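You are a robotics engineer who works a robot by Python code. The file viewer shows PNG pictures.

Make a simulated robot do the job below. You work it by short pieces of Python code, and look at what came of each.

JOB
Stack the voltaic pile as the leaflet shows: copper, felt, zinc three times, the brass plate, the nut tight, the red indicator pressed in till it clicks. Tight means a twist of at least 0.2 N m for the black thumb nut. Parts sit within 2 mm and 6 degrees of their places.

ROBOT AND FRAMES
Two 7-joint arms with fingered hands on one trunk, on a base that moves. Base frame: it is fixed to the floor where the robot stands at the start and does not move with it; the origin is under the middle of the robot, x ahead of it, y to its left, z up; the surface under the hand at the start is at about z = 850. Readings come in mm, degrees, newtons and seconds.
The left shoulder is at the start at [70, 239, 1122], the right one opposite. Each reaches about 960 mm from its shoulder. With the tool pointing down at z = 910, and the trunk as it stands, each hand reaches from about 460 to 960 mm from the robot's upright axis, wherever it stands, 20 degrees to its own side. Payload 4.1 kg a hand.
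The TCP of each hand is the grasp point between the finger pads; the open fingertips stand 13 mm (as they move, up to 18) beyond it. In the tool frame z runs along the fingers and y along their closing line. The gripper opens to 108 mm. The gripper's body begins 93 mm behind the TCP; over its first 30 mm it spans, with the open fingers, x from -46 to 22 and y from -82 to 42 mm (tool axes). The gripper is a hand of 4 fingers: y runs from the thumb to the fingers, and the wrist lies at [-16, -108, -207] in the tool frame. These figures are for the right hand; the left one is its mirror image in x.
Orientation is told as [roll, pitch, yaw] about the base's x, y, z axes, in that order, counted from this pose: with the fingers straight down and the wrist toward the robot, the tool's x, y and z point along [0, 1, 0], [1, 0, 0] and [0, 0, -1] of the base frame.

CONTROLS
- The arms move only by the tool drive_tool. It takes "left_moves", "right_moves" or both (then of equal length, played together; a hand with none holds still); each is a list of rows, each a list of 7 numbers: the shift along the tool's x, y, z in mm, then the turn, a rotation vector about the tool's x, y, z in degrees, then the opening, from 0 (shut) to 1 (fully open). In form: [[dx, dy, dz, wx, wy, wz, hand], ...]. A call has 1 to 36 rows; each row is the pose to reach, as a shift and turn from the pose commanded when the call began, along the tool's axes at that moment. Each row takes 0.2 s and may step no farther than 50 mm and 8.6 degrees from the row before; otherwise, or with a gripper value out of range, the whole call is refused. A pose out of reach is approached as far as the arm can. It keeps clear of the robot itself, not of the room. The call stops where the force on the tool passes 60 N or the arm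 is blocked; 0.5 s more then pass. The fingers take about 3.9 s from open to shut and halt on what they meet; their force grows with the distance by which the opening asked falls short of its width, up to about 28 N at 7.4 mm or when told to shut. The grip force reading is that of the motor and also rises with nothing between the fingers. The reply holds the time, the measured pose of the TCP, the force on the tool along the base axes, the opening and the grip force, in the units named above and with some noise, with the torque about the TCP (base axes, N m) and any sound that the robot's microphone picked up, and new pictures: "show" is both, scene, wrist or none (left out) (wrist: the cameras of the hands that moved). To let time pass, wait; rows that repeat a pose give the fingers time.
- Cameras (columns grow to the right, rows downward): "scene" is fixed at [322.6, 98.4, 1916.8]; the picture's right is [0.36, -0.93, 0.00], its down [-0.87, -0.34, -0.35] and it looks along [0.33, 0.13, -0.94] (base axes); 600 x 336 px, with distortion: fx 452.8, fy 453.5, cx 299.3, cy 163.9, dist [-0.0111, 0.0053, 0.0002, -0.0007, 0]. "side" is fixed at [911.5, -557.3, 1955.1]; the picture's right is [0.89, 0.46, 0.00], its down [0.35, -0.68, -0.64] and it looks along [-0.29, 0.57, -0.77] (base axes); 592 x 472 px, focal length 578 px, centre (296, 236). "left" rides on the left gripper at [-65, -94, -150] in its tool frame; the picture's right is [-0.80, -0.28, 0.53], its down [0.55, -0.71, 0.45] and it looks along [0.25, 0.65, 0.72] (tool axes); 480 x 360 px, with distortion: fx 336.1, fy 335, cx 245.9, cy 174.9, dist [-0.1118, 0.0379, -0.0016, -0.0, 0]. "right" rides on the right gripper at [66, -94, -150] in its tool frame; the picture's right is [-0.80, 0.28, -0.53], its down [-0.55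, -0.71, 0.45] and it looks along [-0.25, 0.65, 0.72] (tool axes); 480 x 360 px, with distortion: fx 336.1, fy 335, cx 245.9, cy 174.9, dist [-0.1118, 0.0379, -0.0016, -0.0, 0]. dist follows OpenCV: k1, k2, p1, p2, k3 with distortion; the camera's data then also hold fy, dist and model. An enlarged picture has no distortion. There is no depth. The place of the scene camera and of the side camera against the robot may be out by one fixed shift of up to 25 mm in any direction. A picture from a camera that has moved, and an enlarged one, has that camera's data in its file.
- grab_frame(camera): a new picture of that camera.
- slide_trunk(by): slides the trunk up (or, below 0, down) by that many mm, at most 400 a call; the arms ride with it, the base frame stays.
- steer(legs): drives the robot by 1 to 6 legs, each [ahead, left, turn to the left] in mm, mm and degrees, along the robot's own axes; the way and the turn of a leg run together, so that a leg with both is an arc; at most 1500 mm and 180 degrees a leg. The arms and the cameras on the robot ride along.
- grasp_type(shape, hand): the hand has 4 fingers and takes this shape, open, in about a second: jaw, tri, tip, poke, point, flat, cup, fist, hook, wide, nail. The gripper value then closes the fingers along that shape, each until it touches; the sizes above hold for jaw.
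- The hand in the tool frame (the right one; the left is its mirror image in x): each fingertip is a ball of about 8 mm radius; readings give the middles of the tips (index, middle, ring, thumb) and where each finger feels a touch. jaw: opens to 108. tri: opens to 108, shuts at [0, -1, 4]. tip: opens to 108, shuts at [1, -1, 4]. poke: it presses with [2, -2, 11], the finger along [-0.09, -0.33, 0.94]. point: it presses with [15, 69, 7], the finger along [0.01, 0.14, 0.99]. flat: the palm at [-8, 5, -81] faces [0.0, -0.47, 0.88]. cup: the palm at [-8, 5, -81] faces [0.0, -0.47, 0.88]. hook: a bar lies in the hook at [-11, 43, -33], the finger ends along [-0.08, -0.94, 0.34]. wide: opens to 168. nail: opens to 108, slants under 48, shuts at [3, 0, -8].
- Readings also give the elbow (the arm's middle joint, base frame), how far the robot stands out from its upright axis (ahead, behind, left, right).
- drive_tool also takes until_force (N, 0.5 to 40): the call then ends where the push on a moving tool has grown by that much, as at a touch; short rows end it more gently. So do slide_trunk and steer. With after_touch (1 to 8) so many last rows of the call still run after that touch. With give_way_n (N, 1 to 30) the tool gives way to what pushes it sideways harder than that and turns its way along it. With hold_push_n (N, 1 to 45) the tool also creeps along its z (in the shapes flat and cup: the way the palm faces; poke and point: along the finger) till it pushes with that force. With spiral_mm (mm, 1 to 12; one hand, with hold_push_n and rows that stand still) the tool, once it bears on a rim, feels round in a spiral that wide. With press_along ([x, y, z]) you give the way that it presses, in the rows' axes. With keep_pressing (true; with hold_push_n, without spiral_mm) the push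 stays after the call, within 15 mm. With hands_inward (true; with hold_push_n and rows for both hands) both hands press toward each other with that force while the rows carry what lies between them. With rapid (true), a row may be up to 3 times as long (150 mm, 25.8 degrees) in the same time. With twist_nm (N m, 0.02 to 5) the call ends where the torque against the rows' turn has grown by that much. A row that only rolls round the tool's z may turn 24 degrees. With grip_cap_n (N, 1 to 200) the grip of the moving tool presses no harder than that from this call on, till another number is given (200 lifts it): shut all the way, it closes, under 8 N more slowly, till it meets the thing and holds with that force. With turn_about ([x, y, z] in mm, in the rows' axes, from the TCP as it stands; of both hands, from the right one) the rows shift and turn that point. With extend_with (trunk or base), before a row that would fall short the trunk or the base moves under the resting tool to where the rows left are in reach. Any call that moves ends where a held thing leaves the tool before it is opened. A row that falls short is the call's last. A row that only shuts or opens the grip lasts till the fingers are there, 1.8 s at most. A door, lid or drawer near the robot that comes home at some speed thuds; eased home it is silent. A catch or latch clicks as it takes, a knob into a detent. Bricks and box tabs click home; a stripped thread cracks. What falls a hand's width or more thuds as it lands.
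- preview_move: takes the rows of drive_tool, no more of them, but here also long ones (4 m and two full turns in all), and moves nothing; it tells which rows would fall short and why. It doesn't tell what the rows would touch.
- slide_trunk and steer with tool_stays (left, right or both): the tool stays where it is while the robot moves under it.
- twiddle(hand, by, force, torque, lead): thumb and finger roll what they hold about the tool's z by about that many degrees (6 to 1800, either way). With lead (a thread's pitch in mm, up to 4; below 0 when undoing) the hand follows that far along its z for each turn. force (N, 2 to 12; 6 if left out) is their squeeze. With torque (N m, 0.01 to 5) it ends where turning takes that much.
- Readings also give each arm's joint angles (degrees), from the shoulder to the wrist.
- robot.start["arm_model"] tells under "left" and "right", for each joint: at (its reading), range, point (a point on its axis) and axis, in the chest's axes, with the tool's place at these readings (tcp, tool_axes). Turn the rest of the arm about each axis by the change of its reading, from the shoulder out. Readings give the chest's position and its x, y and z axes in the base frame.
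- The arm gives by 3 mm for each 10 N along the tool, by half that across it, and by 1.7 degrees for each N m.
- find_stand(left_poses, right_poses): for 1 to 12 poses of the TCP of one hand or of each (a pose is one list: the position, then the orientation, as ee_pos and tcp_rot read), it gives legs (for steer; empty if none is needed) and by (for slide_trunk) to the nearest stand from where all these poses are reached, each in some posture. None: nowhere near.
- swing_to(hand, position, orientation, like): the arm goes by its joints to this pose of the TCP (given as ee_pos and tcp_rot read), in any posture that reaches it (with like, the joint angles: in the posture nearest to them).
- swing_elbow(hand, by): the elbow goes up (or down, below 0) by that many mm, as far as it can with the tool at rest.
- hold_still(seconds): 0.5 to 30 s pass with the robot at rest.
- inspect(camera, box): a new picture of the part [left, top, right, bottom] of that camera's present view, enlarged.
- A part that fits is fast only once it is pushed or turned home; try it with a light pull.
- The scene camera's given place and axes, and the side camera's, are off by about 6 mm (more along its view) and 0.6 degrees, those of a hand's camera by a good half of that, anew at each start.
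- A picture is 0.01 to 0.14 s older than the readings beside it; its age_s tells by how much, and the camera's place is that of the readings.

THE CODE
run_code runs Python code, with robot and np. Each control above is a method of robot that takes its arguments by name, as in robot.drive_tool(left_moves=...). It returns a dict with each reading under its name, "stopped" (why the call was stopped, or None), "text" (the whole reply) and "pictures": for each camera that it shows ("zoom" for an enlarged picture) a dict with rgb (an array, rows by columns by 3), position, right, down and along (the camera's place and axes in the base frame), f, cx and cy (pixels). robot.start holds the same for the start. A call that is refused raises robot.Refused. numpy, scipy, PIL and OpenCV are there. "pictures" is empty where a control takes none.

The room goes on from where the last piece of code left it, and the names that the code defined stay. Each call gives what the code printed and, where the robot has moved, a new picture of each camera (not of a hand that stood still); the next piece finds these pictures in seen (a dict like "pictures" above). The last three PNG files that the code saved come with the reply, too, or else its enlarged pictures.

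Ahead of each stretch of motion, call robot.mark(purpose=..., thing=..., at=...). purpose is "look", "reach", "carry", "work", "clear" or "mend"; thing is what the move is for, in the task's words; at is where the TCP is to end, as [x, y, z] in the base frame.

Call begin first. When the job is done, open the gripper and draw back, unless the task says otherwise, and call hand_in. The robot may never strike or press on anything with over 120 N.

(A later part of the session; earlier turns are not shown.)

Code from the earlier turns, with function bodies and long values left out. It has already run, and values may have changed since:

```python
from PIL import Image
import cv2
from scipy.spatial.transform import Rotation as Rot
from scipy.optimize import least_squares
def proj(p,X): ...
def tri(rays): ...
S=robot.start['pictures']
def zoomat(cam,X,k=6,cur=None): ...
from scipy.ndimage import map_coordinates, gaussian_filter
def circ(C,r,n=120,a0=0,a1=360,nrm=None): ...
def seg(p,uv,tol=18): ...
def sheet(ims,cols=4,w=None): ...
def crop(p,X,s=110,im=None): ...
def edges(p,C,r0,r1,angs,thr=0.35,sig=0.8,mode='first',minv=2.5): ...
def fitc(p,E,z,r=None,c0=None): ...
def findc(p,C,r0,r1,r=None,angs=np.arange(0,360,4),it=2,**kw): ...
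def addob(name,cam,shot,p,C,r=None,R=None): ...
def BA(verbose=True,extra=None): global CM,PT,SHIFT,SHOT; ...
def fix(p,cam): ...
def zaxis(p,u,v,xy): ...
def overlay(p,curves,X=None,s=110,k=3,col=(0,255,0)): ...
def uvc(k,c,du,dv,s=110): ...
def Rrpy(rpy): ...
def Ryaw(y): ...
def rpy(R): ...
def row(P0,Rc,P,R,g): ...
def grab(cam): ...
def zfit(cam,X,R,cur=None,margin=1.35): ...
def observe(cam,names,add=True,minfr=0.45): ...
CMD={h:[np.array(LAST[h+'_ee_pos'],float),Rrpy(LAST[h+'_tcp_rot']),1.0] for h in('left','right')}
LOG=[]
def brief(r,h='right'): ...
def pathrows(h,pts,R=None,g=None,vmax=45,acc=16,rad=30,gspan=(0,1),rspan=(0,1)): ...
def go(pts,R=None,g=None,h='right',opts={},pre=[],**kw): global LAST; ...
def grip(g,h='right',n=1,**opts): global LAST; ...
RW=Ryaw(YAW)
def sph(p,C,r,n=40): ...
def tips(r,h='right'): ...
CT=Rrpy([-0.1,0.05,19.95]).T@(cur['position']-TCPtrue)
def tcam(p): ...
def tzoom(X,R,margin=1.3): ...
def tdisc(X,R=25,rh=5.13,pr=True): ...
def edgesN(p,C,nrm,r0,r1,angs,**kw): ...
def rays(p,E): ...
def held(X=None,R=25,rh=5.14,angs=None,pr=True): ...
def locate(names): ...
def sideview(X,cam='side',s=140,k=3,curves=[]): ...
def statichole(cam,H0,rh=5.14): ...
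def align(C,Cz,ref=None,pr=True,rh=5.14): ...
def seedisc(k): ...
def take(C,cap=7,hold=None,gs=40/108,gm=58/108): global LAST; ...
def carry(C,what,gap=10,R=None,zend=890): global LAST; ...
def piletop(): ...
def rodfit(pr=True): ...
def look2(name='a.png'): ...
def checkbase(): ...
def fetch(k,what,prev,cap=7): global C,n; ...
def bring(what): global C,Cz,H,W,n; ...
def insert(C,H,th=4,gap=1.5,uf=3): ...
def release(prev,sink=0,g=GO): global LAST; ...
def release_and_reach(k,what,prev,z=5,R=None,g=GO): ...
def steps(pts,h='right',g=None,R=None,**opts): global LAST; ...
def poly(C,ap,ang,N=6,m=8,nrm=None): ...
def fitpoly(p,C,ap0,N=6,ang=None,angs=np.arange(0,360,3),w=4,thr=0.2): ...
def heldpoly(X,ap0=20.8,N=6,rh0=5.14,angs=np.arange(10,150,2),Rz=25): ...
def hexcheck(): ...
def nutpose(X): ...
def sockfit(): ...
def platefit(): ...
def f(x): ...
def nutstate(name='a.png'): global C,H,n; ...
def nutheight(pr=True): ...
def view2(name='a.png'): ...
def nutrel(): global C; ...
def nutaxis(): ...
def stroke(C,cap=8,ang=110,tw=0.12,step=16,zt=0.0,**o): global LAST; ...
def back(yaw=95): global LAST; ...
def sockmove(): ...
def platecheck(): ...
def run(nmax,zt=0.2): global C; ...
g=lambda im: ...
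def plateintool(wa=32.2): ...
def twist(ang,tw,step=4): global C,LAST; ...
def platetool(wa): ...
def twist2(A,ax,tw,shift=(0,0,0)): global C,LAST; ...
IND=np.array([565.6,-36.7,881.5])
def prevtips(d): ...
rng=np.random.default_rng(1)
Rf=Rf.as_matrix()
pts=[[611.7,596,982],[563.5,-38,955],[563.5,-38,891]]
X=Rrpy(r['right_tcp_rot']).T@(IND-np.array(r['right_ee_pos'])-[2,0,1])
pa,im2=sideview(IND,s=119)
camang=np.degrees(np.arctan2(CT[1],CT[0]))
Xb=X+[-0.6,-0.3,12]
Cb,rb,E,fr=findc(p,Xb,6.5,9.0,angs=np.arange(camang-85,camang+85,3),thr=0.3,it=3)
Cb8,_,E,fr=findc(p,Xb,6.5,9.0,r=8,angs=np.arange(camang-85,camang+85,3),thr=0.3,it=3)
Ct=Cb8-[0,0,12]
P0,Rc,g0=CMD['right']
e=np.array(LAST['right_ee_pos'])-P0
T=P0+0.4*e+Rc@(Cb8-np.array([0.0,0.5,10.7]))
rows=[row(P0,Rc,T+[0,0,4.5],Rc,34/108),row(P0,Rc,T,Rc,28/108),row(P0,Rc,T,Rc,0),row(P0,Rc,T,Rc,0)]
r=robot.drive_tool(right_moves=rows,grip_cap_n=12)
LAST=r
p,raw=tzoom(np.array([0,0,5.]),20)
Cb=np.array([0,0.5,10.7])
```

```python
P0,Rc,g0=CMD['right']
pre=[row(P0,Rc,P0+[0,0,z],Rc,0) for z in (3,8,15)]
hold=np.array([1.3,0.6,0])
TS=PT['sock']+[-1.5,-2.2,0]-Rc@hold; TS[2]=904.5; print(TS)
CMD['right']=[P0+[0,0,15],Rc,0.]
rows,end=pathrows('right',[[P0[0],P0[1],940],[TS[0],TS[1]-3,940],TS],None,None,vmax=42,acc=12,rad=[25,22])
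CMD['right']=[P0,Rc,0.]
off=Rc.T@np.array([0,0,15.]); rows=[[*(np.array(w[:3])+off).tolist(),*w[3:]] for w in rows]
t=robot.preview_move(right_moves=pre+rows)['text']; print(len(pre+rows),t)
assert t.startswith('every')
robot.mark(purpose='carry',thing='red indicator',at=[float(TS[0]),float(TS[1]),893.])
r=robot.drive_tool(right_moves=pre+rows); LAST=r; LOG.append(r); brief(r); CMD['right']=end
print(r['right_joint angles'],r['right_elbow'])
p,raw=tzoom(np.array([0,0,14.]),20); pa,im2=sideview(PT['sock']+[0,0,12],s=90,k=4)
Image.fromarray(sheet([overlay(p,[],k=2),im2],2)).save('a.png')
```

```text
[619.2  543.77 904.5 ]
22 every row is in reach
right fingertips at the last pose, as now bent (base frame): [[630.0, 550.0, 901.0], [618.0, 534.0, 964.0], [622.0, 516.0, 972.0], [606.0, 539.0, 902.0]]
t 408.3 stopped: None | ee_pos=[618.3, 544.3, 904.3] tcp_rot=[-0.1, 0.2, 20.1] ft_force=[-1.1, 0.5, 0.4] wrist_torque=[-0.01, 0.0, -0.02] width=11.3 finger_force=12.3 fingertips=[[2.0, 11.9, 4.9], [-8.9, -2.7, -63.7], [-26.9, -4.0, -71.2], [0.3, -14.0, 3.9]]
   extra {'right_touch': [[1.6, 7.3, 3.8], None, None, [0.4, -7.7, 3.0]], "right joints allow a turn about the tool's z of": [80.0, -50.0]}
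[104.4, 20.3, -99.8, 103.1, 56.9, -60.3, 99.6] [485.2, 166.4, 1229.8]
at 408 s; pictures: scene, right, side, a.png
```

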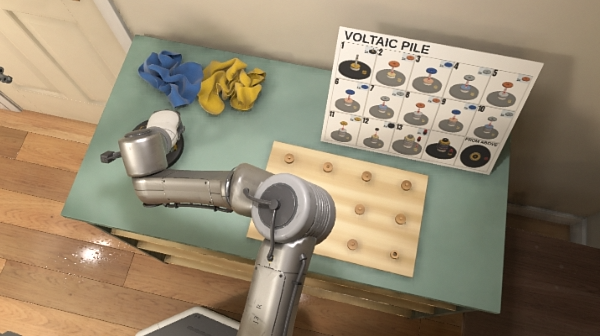

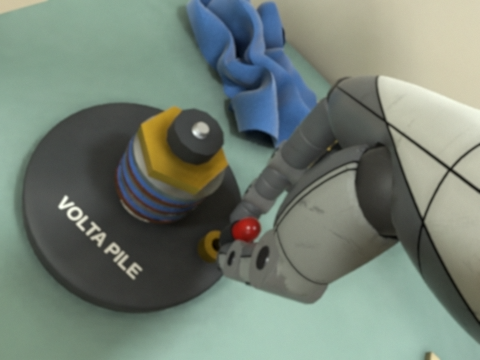

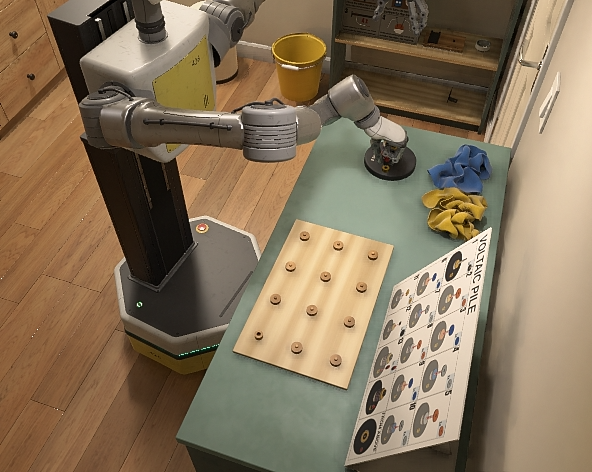

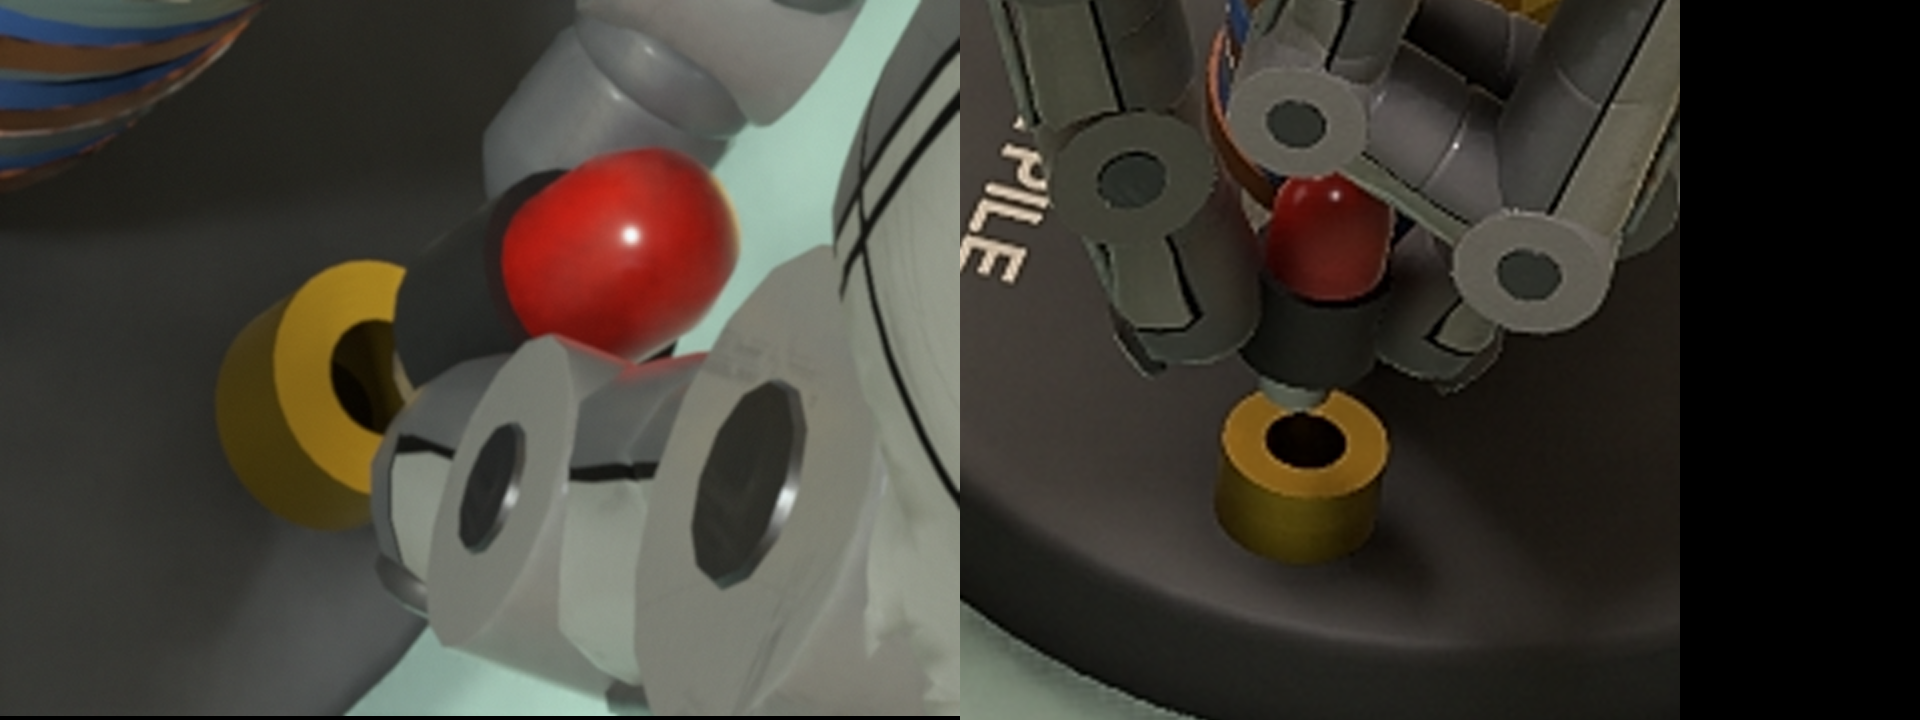

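```python
def avgz(fn,n=4):
    ps=[fn() for _ in range(n)]; p=dict(ps[0]); p['rgb']=np.mean([q['rgb'].astype(np.float32) for q in ps],0); return p
def gam(p,g=0.55):
    q=dict(p); q['rgb']=(255*(np.clip(p['rgb'],0,255)/255.)**g).astype(np.uint8); return q
ph=gam(avgz(lambda: tzoom(np.array([0,0,14.]),18)[0]))
ps=gam(avgz(lambda: fix(zoomat('side',PT['sock']+[0,0,14],cur=fix(S['side'],'side')),'side')))
Rm=Rrpy(LAST['right_tcp_rot']); Xs=Rm.T@(PT['sock']-np.array(LAST['right_ee_pos'])-[2,0,1]); print('pred',Xs)
Cs,rr,E,fr=findc(ph,Xs,6.5,11.5,thr=0.3,it=3,angs=np.arange(-90,70,3)); print('socket in tool',Cs,rr,len(E))
Ch,rh,E,fr=findc(ph,Cs,3,6.5,mode='max',it=3,angs=np.arange(-100,70,3)); print('hole in tool',Ch,rh,len(E))
Cw,rw,E,fr=findc(ps,PT['sock'],6.5,12,thr=0.2,it=3); print('socket side',Cw,rw,len(E))
Cb=np.array([1.3,0.9,10.7]); W=Cw+Rm@(Cb-Cs); print('bottom world',W)
def model(B,ax):
    ax=np.array(ax,float)/np.linalg.norm(ax); u=np.cross(ax,[0,1,0]); u/=np.linalg.norm(u); v=np.cross(ax,u); a=np.linspace(0,2*np.pi,48,endpoint=False)[:,None]
    return [B+h*ax+r*(np.cos(a)*u+np.sin(a)*v) for h,r in((0,8),(12,8),(12,6.5),(19,6.5),(-7,4),(-9,2.5))]
Image.fromarray(sheet([overlay(ph,model(Cb,[0,0,-1]),Cb+[0,0,-2],140,3),overlay(ps,model(W,[0,0,1]),W+[0,0,2],60,7)],2)).save('a.png')
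Image.fromarray(sheet([overlay(ph,[],Cb+[0,0,-2],140,3),overlay(ps,[],W+[0,0,2],60,7)],2)).save('b.png')
```

```text
pred [ 2.77  1.64 26.1 ]
socket in tool [ 2.15  1.11 26.1 ] 9.084734315413531 54
hole in tool [ 2.19  1.12 26.1 ] 4.400449532785317 57
socket side [620.67 547.37 879.19] 9.055456469231439 80
bottom world [620.8  546.54 894.59]
at 408 s; pictures: a.png, b.png
```

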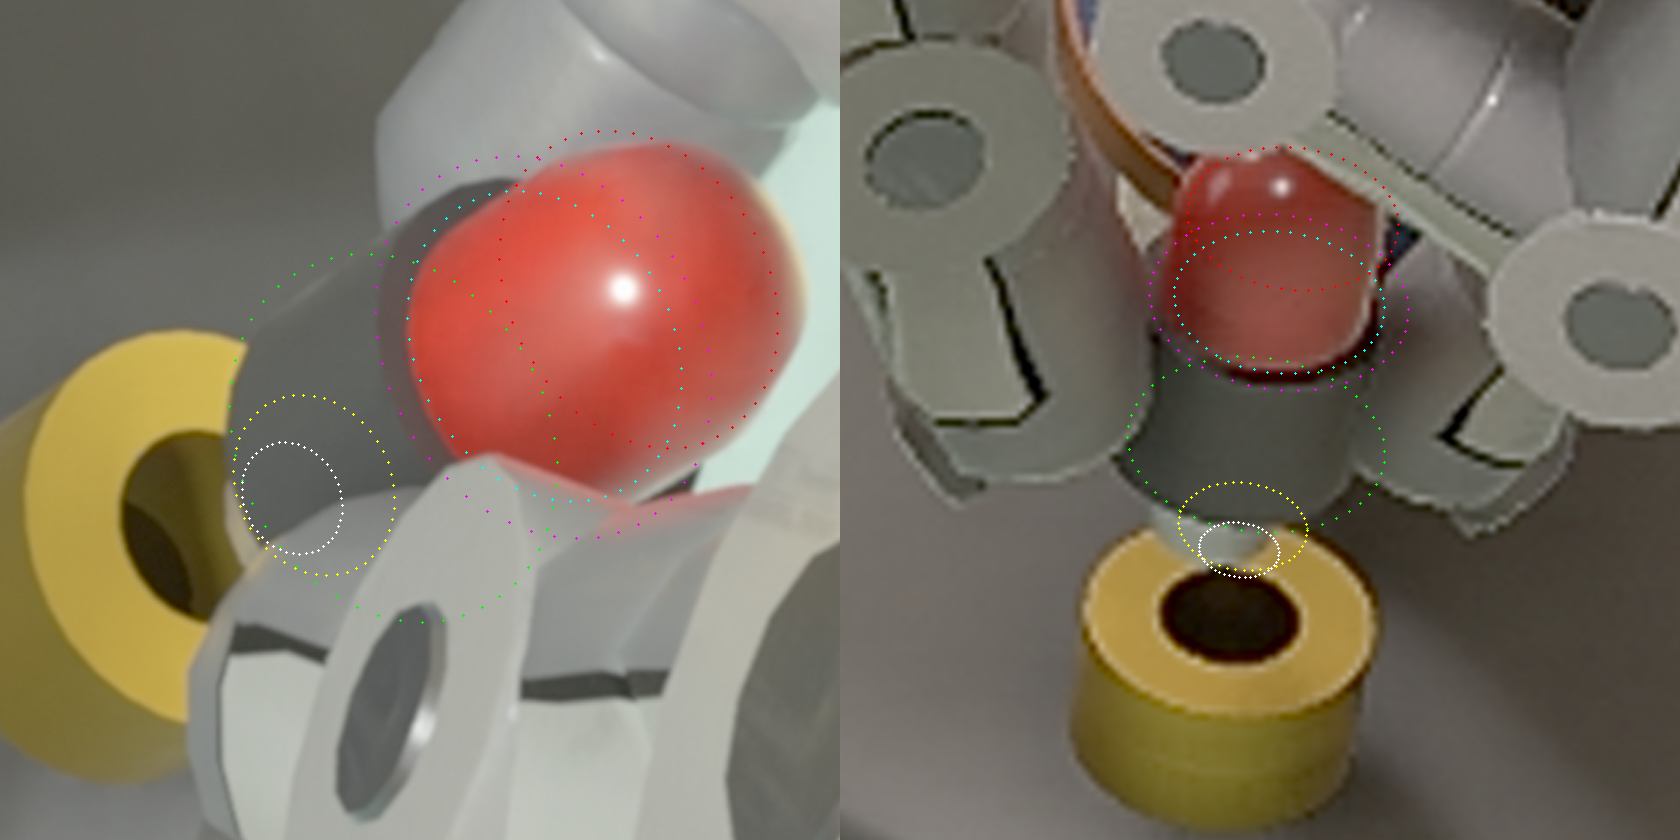

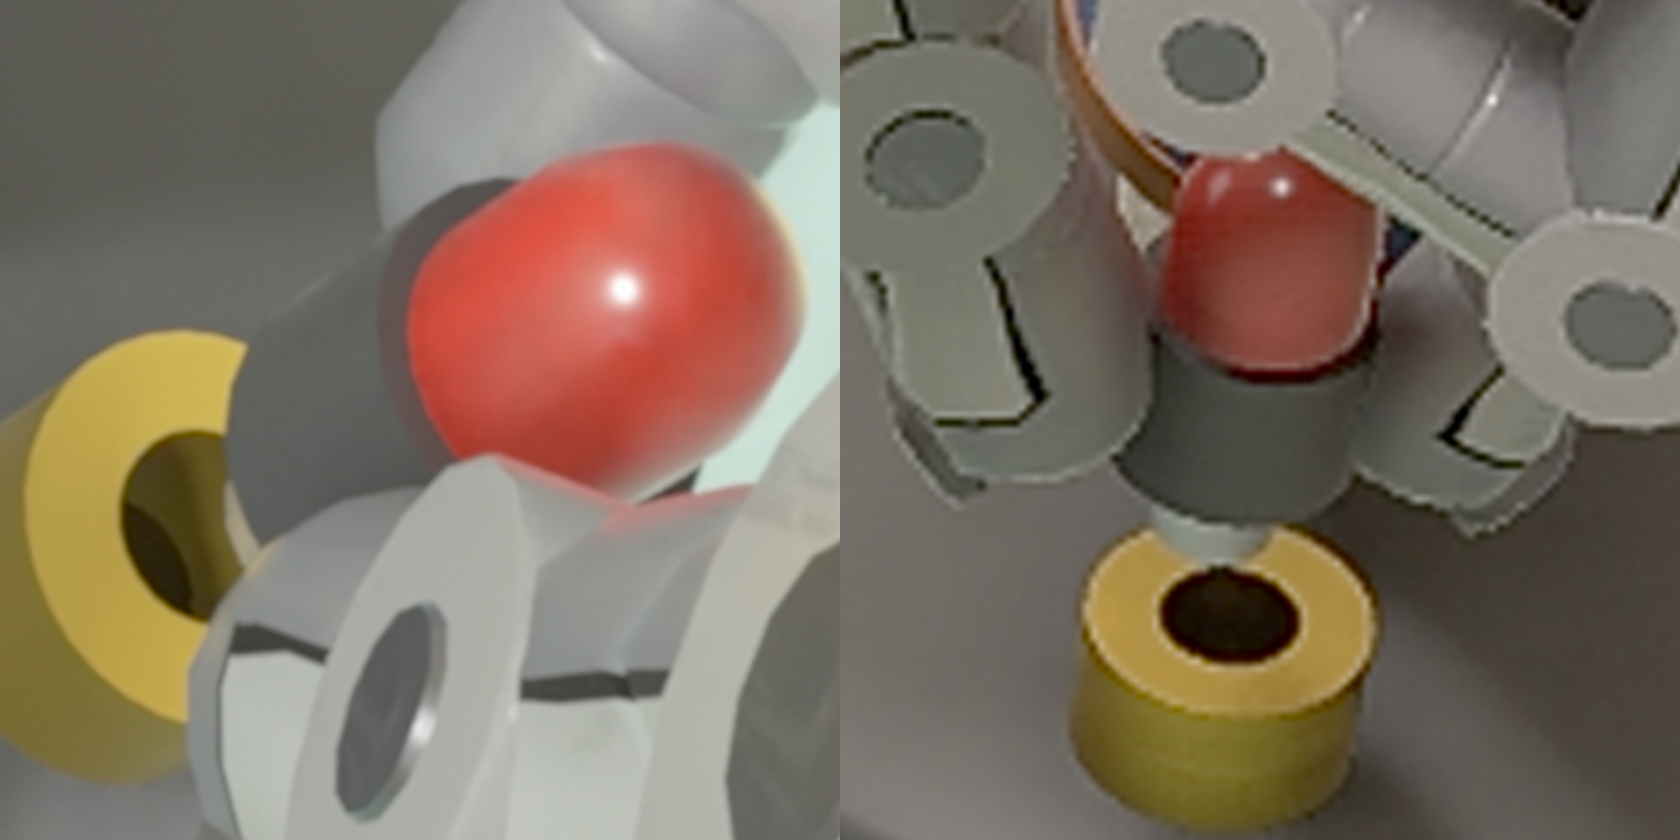

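```python
def nsearch(im,P,N,w,minv=2.0):
    out=[];H,Wd=im.shape[:2]
    for i,(q,n) in enumerate(zip(P,N)):
        s=np.linspace(-w,w,int(8*w)+1); Q=q+s[:,None]*n
        v=np.array([map_coordinates(im[:,:,c],[Q[:,1]-.5,Q[:,0]-.5],order=1) for c in range(3)]).T
        g=np.linalg.norm(gaussian_filter(np.gradient(v,axis=0),(2,0)),axis=1)*4; k=int(np.argmax(g))
        if g[k]>minv and 0<k<len(s)-1: out.append((i,Q[k]))
    return out
def feats(B,ax,cam,spec):
    ax=ax/np.linalg.norm(ax); u=np.array(cam['position'])-B; u-=ax*(u@ax); u/=np.linalg.norm(u); v=np.cross(ax,u); P=[];Tn=[]
    for kind,a,b,c in spec:
        if kind=='arc':
            for t in np.radians(np.arange(c[0],c[1],6)): P.append(B+a*ax+b*(np.cos(t)*u+np.sin(t)*v)); Tn.append(-np.sin(t)*u+np.cos(t)*v)
        else:
            for h in np.arange(a[0],a[1],0.7): P.append(B+h*ax+b*c*v); Tn.append(ax)
    P=np.array(P); uv=proj(cam,P); d=proj(cam,P+0.05*np.array(Tn))-uv; d/=np.linalg.norm(d,axis=1)[:,None]
    return uv,np.c_[-d[:,1],d[:,0]]
SPH=[('arc',12,6.5,(-90,5)),('arc',12,8,(-115,-10)),('arc',0,8,(-62,0)),('line',(12.5,18),6.5,-1),('line',(14,18.5),6.5,1),('line',(1,12),8,-1)]
SPS=[('arc',12,6.5,(-80,80)),('arc',12,8,(-35,45)),('arc',0,8,(-68,62)),('line',(13,18),6.5,-1),('line',(13,18),6.5,1)]
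def indfit(ph,ps,Cs,Cw,Rm,x0,sph=SPH,sps=SPS):
    x=np.array(x0,float); ims=[cv2.GaussianBlur(p['rgb'].astype(np.float32),(0,0),0.7) for p in(ph,ps)]
    def F(x):
        B=x[:3]; ax=np.array([x[3],x[4],-1.]); return [feats(B,ax,ph,sph),feats(Cw+Rm@(B-Cs),Rm@ax,ps,sps)]
    for wh,ws in((7,3),(4,2),(3,1.5),(2.5,1.5)):
        f=F(x); M=[nsearch(im,*ff,w,1.0) for im,ff,w in zip(ims,f,(wh,ws))]
        def res(x):
            g=F(x); return np.concatenate([[ (gg[0][i]-q)@gg[1][i]*k for i,q in m] for gg,m,k in zip(g,M,(0.5,1))])
        s=least_squares(res,x,loss='cauchy',f_scale=0.3); x=s.x
    print('bottom',x[:3],'lean deg',np.degrees(x[3:]),'med res',np.median(np.abs(s.fun)),[len(m) for m in M]); return x,F(x)
x,f=indfit(ph,ps,Cs,Cw,Rm,[1.2,-0.5,10.7,0,0.04])
B=x[:3]; ax=np.array([x[3],x[4],-1.]); W=Cw+Rm@(B-Cs)
print('pin tip - socket (tool)',B-8*ax-Cs,' body bottom - socket',B-Cs)
Image.fromarray(sheet([overlay(ph,[f[0][0]]+model(B,ax)[4:],Cb+[0,0,-2],140,3),overlay(ps,[f[1][0]]+model(W,Rm@ax)[4:],W+[0,0,2],60,7)],2)).save('a.png')
```

```text
bottom [ 0.98 -0.81 10.35] lean deg [0.7  3.19] med res 0.2250097985147668 [73, 72]
pin tip - socket (tool) [-1.27 -2.37 -7.74]  body bottom - socket [ -1.17  -1.92 -15.74]
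Traceback (most recent call last):
  File "code104", line 33, in <module>
    Image.fromarray(sheet([overlay(ph,[f[0][0]]+model(B,ax)[4:],Cb+[0,0,-2],140,3),overlay(ps,[f[1][0]]+model(W,Rm@ax)[4:],W+[0,0,2],60,7)],2)).save('a.png')
                           ~~~~~~~^^^^^^^^^^^^^^^^^^^^^^^^^^^^^^^^^^^^^^^^^^^^^^^^
  File "code11", line 6, in overlay
    for u,v in np.atleast_2d(proj(p,cv)): cv2.circle(im,(int(u*k),int(v*k)),1,cols[i%6],-1)
                             ~~~~^^^^^^
  File "code5", line 14, in proj
    X=np.atleast_2d(X).astype(float); q=(X-p['position'])@camR(p)
                                         ~^~~~~~~~~~~~~~
ValueError: operands could not be broadcast together with shapes (76,2) (3,)
at 408 s; pictures: none, as the robot has not moved
```

```python
Image.fromarray(sheet([overlay(ph,model(B,ax),Cb+[0,0,-2],140,3),overlay(ps,model(W,Rm@ax),W+[0,0,2],60,7)],2)).save('a.png')
print(CMD['right'][0],LAST['right_ee_pos'])
```

```text
[619.2  543.77 904.5 ] [618.3, 544.3, 904.3]
at 408 s; pictures: a.png
```

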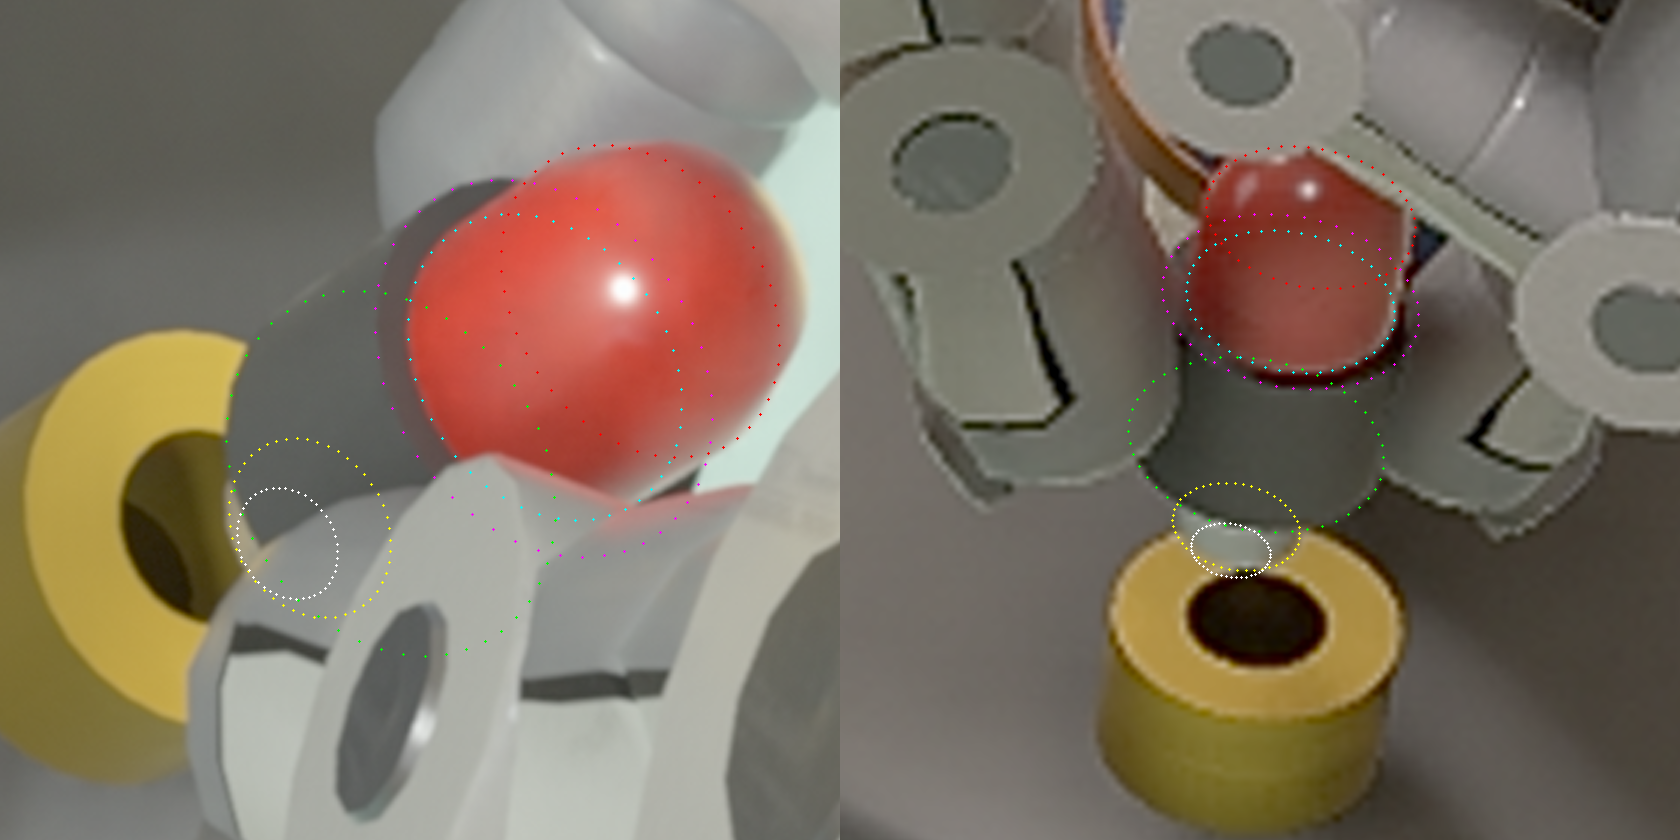

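```python
P0,Rc,g0=CMD['right']; e=np.array(LAST['right_ee_pos'])-P0
axn=ax/np.linalg.norm(ax); up=Rm.T@np.array([0,0,1.]); w=np.cross(axn,up); Q=Rot.from_rotvec(w/np.linalg.norm(w)*np.arcsin(np.linalg.norm(w)))
d=Cs+1.6*up-Q.apply(B-7*axn); print(d,Q.as_rotvec(degrees=True))
T=P0+Rc@d; R1=Rc@Q.as_matrix()
rows=[[*map(float,d*0.6),*map(float,Q.as_rotvec(degrees=True)*0.6),0.],row(P0,Rc,T,R1,0)]
r=robot.drive_tool(right_moves=rows); LAST=r; LOG.append(r); brief(r); CMD['right']=[T,R1,0.]
def indmeasure(x0,sph=SPH,sps=SPS):
    global ph,ps,Cs,Cw,Rm,B,ax,x,W
    ph=gam(avgz(lambda: tzoom(np.array([0,0,10.]),18)[0]))
    ps=gam(avgz(lambda: fix(zoomat('side',PT['sock']+[0,0,14],cur=fix(S['side'],'side')),'side')))
    Rm=Rrpy(LAST['right_tcp_rot']); Pt=np.array(LAST['right_ee_pos'])+[2.3,0.75,1]
    pw=dict(ph); pw['position']=Pt+Rm@np.array(ph['position'])
    for k in('right','down','along'): pw[k]=Rm@np.array(ph[k])
    Cq,rr,E,fr=findc(pw,PT['sock'],7,11,r=9.07,thr=0.3,it=3,angs=np.arange(60,180,3)); Cs=Rm.T@(Cq-Pt); print('socket in tool',Cs,len(E))
    Cw,rw,E,fr=findc(ps,PT['sock'],7.5,11,r=9.055,thr=0.2,it=3,angs=np.arange(-185,35,4)); print('socket side',Cw,len(E))
    x,f=indfit(ph,ps,Cs,Cw,Rm,x0,sph,sps); B=x[:3]; ax=np.array([x[3],x[4],-1.]); ax/=np.linalg.norm(ax); W=Cw+Rm@(B-Cs)
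    print('WORLD: body bottom - socket',W-Cw,'pin tip - socket',W-7*Rm@ax-Cw,'lean',np.degrees((Rm@ax)[:2]))
    Image.fromarray(sheet([overlay(ph,model(B,ax)[:5]+[(circ(Cq,9,48)-Pt)@Rm],B+[0,0,-2],140,3),overlay(ps,model(W,Rm@ax)[:5]+[circ(Cw,9,48)],W+[0,0,2],60,7)],2)).save('a.png')
indmeasure(x)
```

```text
[1.01 1.28 7.13] [-3.39  0.8   0.  ]
t 408.9 stopped: None | ee_pos=[620.5, 545.8, 897.6] tcp_rot=[1.0, -3.3, 20.0] ft_force=[0.1, -1.3, -0.3] wrist_torque=[0.0, -0.01, 0.03] width=11.2 finger_force=11.7 fingertips=[[2.0, 11.9, 4.9], [-8.9, -2.7, -63.7], [-26.9, -4.0, -71.2], [0.3, -14.0, 3.9]]
   extra {'right_touch': [[2.3, 7.2, 4.3], None, None, [-0.2, -9.0, 3.0]], "right joints allow a turn about the tool's z of": [90.0, -50.0]}
socket in tool [ 2.1  -2.07 19.36] 40
socket side [620.6  547.4  879.19] 48
bottom [ 1.23 -1.31  9.72] lean deg [0.69 4.25] med res 0.2433991293504646 [72, 74]
WORLD: body bottom - socket [ 0.55 -0.91  9.65] pin tip - socket [ 0.42 -0.91  2.65] lean [0.99 0.03]
at 409 s; pictures: scene, right, side, a.png
```

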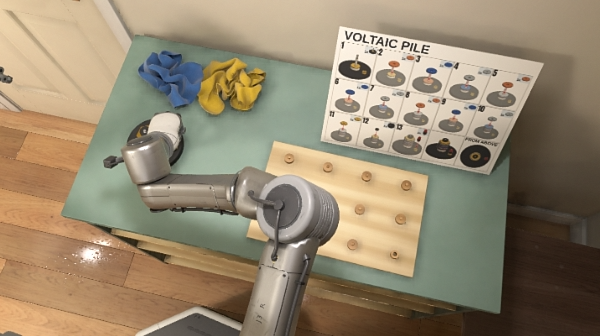

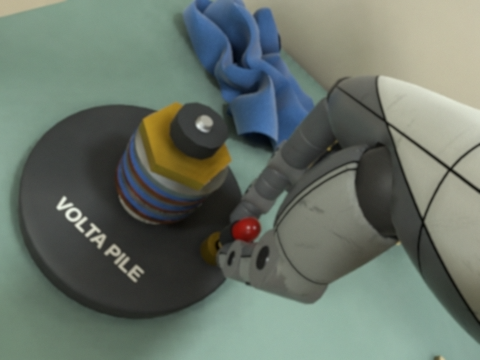

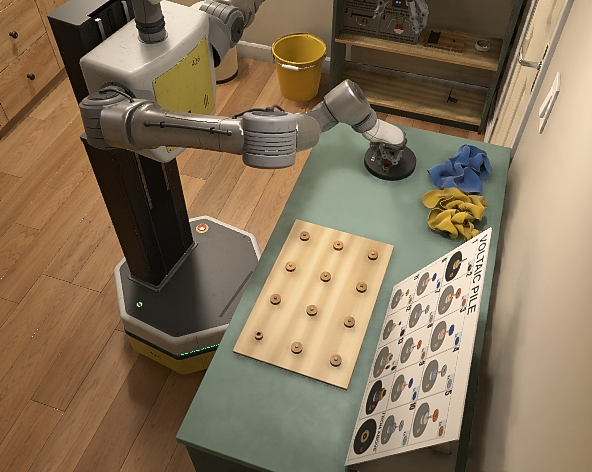

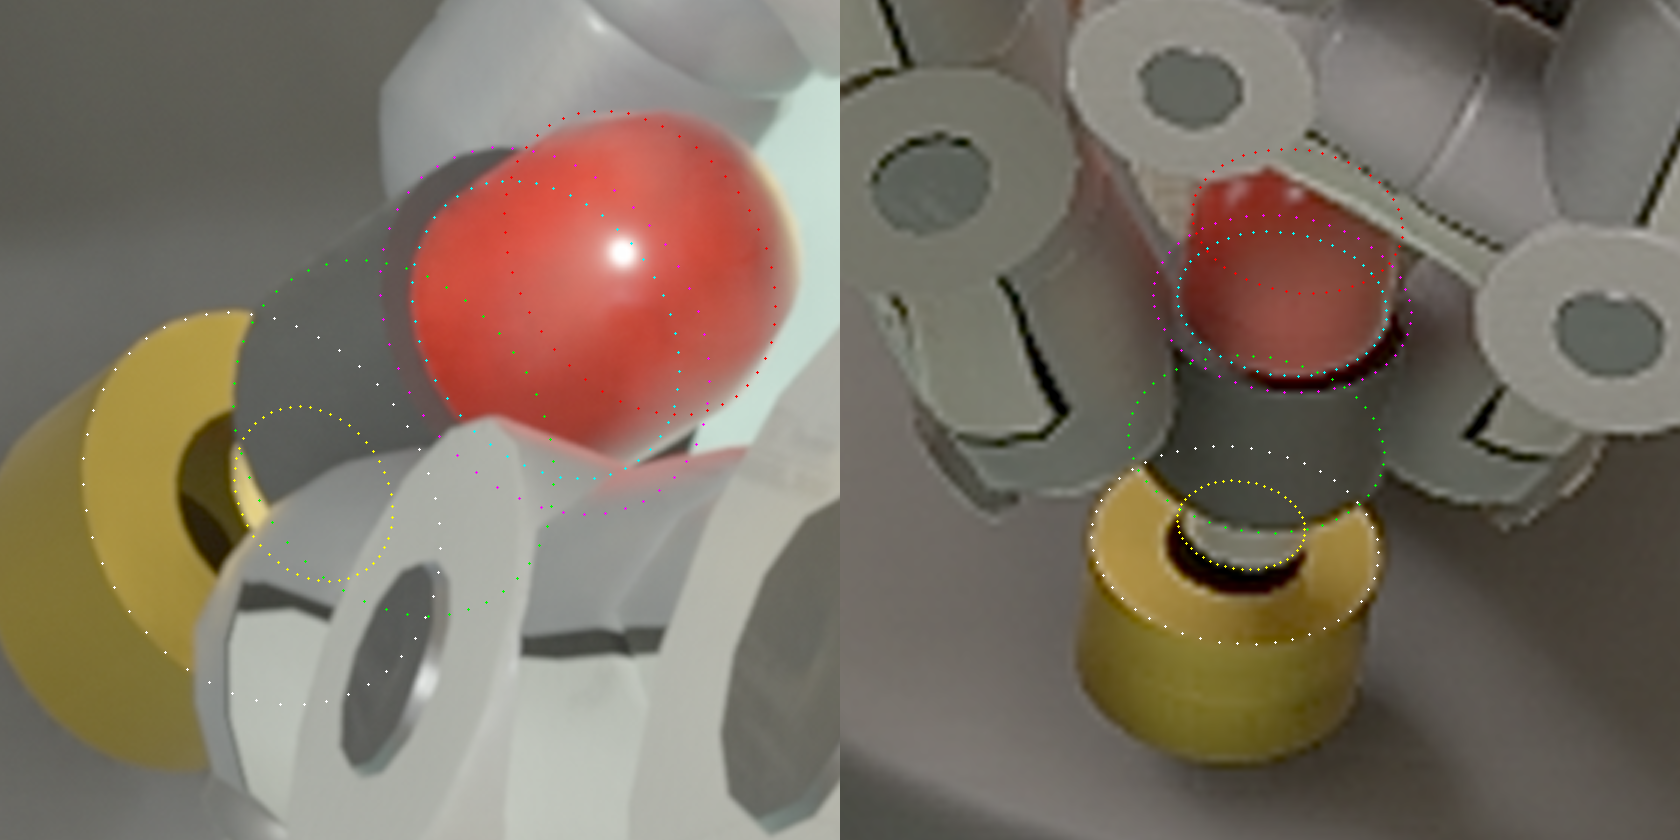

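```python
P0,Rc,g0=CMD['right']; T=P0+[-0.3,0.8,0]; Z0=P0[2]-9.65
pts=[T-[0,0,z] for z in (1,2,3.2,4.6,6,7.5,9,10)]
r=steps(pts,until_force=3); print(r['text'][:300]); print(CMD['right'][0],Z0)
indmeasure(x)
```

```text
t 411.0 stopped: None | ee_pos=[619.7, 544.9, 890.1] tcp_rot=[1.0, -3.3, 20.0] ft_force=[-2.0, -0.7, 1.4] wrist_torque=[-0.04, 0.02, 0.01] width=10.4 finger_force=11.9 fingertips=[[1.7, 11.6, 3.4], [-8.9, -2.7, -63.7], [-26.9, -4.0, -71.2], [0.3, -14.0, 3.9]]
   extra {'right_touch': [[2.3, 7.6, 4.2], None, None, [-0.3, -9.1, 2.5]], "right joints allow a turn about the tool's z of": [90.0, -50.0]}
t: 411.0
left_ee_pos: [505.6, 836.9, 1108.4]
left_tcp_rot: [-0.1, 0.1, -0.5]
left_ft_force: [-0.3, 0.7, -0.4]
left_wrist_torque: [-0.01, -0.03, 0.02]
left_width: 107.6
left_finger_force: 0.1
left_shape: jaw
left_fingertips: [[-9.4, 60.6, 3.9], [9.9, 62.2, 3.5], [28.1, 62.0, 0.0], [7.1, -61.1, 2.5]]

[619.76 545.96 887.37] 887.7217063024791
socket in tool [-0.65  0.09 11.92] 33
socket side [619.6  547.79 879.19] 19
bottom [ 0.87 -1.02 10.6 ] lean deg [0.68 3.79] med res 0.19680122570529038 [72, 18]
WORLD: body bottom - socket [-1.63  1.01  1.28] pin tip - socket [-1.69  1.03 -5.72] lean [ 0.57 -0.14]
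at 411 s; pictures: scene, right, side, a.png
```

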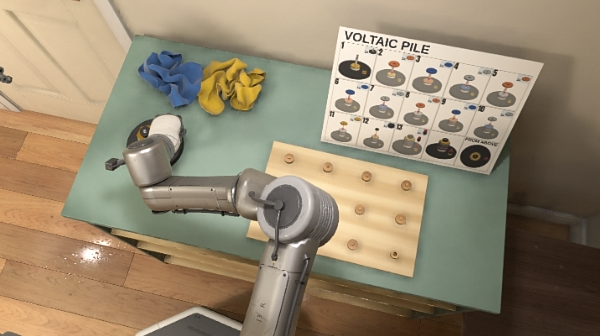

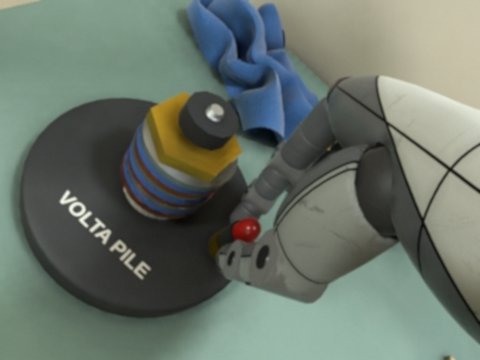

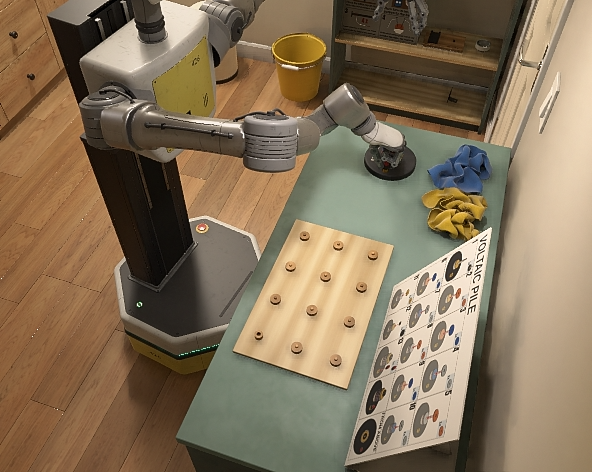

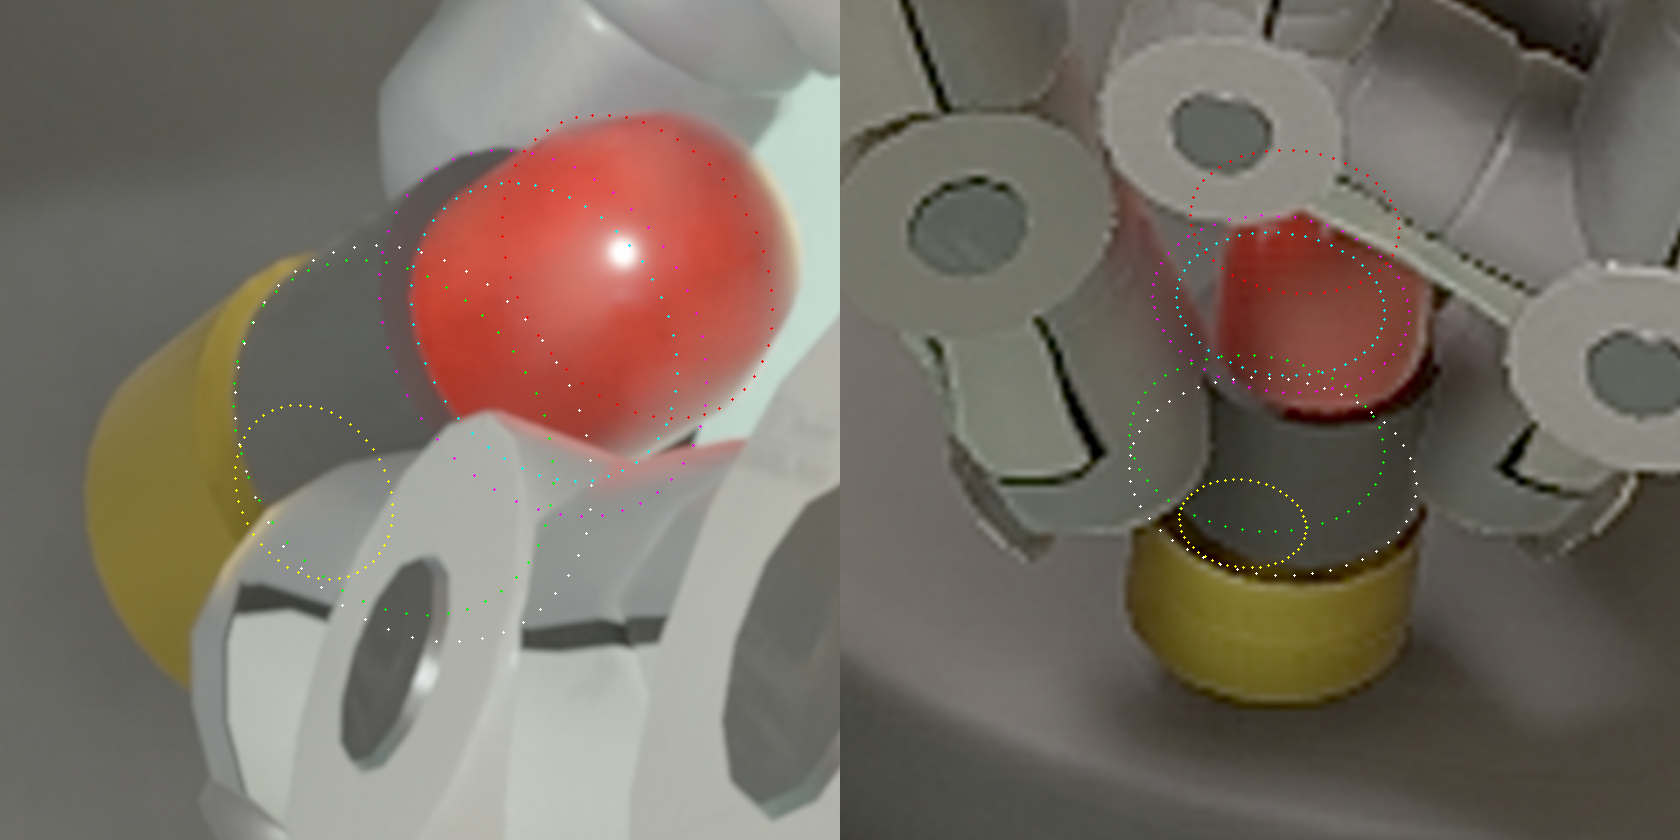

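```python
P0,Rc,g0=CMD['right']
robot.mark(purpose='work',thing='red indicator',at=[float(P0[0]),float(P0[1]),887.5])
dn=Rc.T@np.array([0,0,-1.])
r=robot.drive_tool(right_moves=[[0,0,0,0,0,0,0.]]*5,hold_push_n=15,press_along=[float(v) for v in dn],grip_cap_n=22); LAST=r; LOG.append(r); brief(r)
print('\n'.join(l for l in r['text'].splitlines() if not l.startswith('left')))
def look():
    ph=gam(avgz(lambda: tzoom(np.array([0,0,10.]),18)[0]))
    ps=gam(avgz(lambda: fix(zoomat('side',PT['sock']+[0,0,14],cur=fix(S['side'],'side')),'side')))
    C0=np.array([620.65,547.38,879.19])
    Image.fromarray(sheet([overlay(ph,model(B,ax)[:4],B+[0,0,-2],140,3),overlay(ps,model(C0,[0,0,1])[:4]+[circ(C0,9,48)],C0+[0,0,6],60,7)],2)).save('a.png')
look()
```

```text
t 412.2 stopped: None | ee_pos=[618.2, 546.2, 886.7] tcp_rot=[0.9, -3.5, 20.2] ft_force=[-2.6, -1.4, 16.3] wrist_torque=[-0.01, 0.1, 0.05] width=9.7 finger_force=21.6 fingertips=[[0.9, 10.8, 3.2], [-8.9, -2.7, -63.7], [-26.9, -4.0, -71.2], [0.3, -14.0, 3.9]]
   extra {'left_mean force': [0.16, 0.13, -0.13], 'right_mean force': [-2.12, -0.38, 10.35], 'right_touch': [[1.0, 7.2, 4.3], None, None, [-0.4, -9.1, 3.2]], "right joints allow a turn about the tool's z of": [90.0, -50.0], 'heard': 'snap'}
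t: 412.2
right_ee_pos: [618.2, 546.2, 886.7]
right_tcp_rot: [0.9, -3.5, 20.2]
right_ft_force: [-2.6, -1.4, 16.3]
right_mean force: [-2.12, -0.38, 10.35]
right_wrist_torque: [-0.01, 0.1, 0.05]
right_width: 9.7
right_finger_force: 21.6
right_shape: tip
right_fingertips: [[0.9, 10.8, 3.2], [-8.9, -2.7, -63.7], [-26.9, -4.0, -71.2], [0.3, -14.0, 3.9]]
right_touch: [[1.0, 7.2, 4.3], -, -, [-0.4, -9.1, 3.2]]
right_joint angles: [101.1, 19.9, -101.0, 103.7, 48.5, -60.6, 104.0]
right_elbow: [488.1, 162.3, 1205.9]
right joints allow a turn about the tool's z of: [90.0, -50.0]
trunk travel left (down, up): [-627.0, 313.0]
robot x, y, heading: [25.3, 363.5, -0.6]
stands out: [644.0, 289.0, 696.0, 302.0]
chest position: [23.1, 367.8, 1120.6]
chest axes: [[1.0, -0.0074, -0.0015], [0.0074, 1.0, -0.0018], [0.0016, 0.0018, 1.0]]
heard: snap
at 412 s; pictures: scene, side, a.png
```

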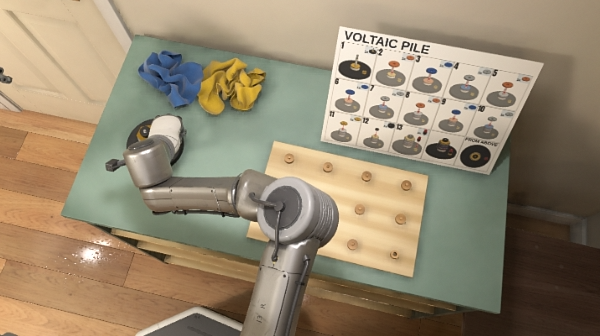

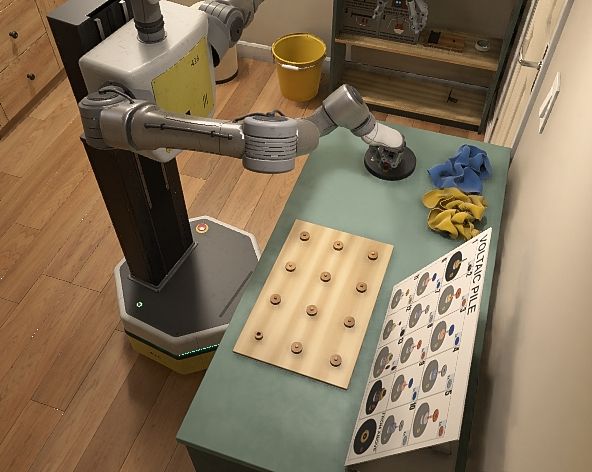

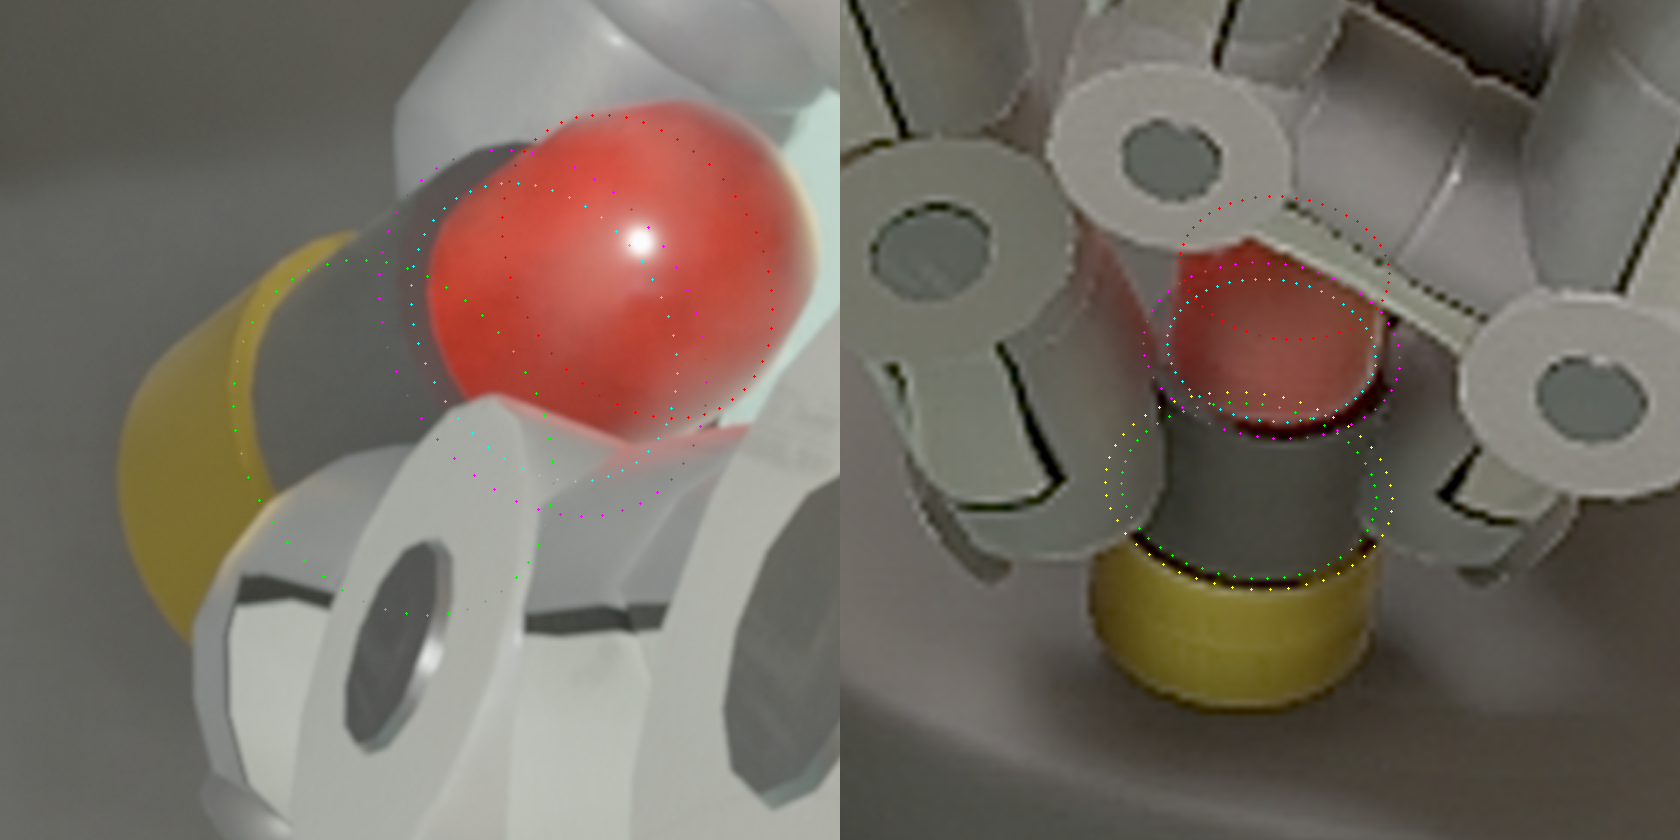

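```python
def cmdpose(n=10):
    Rc=CMD['right'][1]; D=[];Y=[]
    for i in range(n):
        d=np.array([rng.uniform(-30,0),rng.uniform(-10,10),rng.uniform(-40,-5)]); tp,t=prevtips(d)
        if t.startswith('every'): D.append(d);Y.append(tp.mean(0))
    return (np.array(Y)-np.array(D)@Rc.T).mean(0)-Rc@np.array(LAST['right_fingertips']).mean(0)
Pc=cmdpose(); print(Pc,CMD['right'][0],LAST['right_ee_pos'])
```

```text
[620.01 545.92 879.19] [619.76 545.96 887.37] [618.2, 546.2, 886.7]
at 412 s; pictures: scene, side
```

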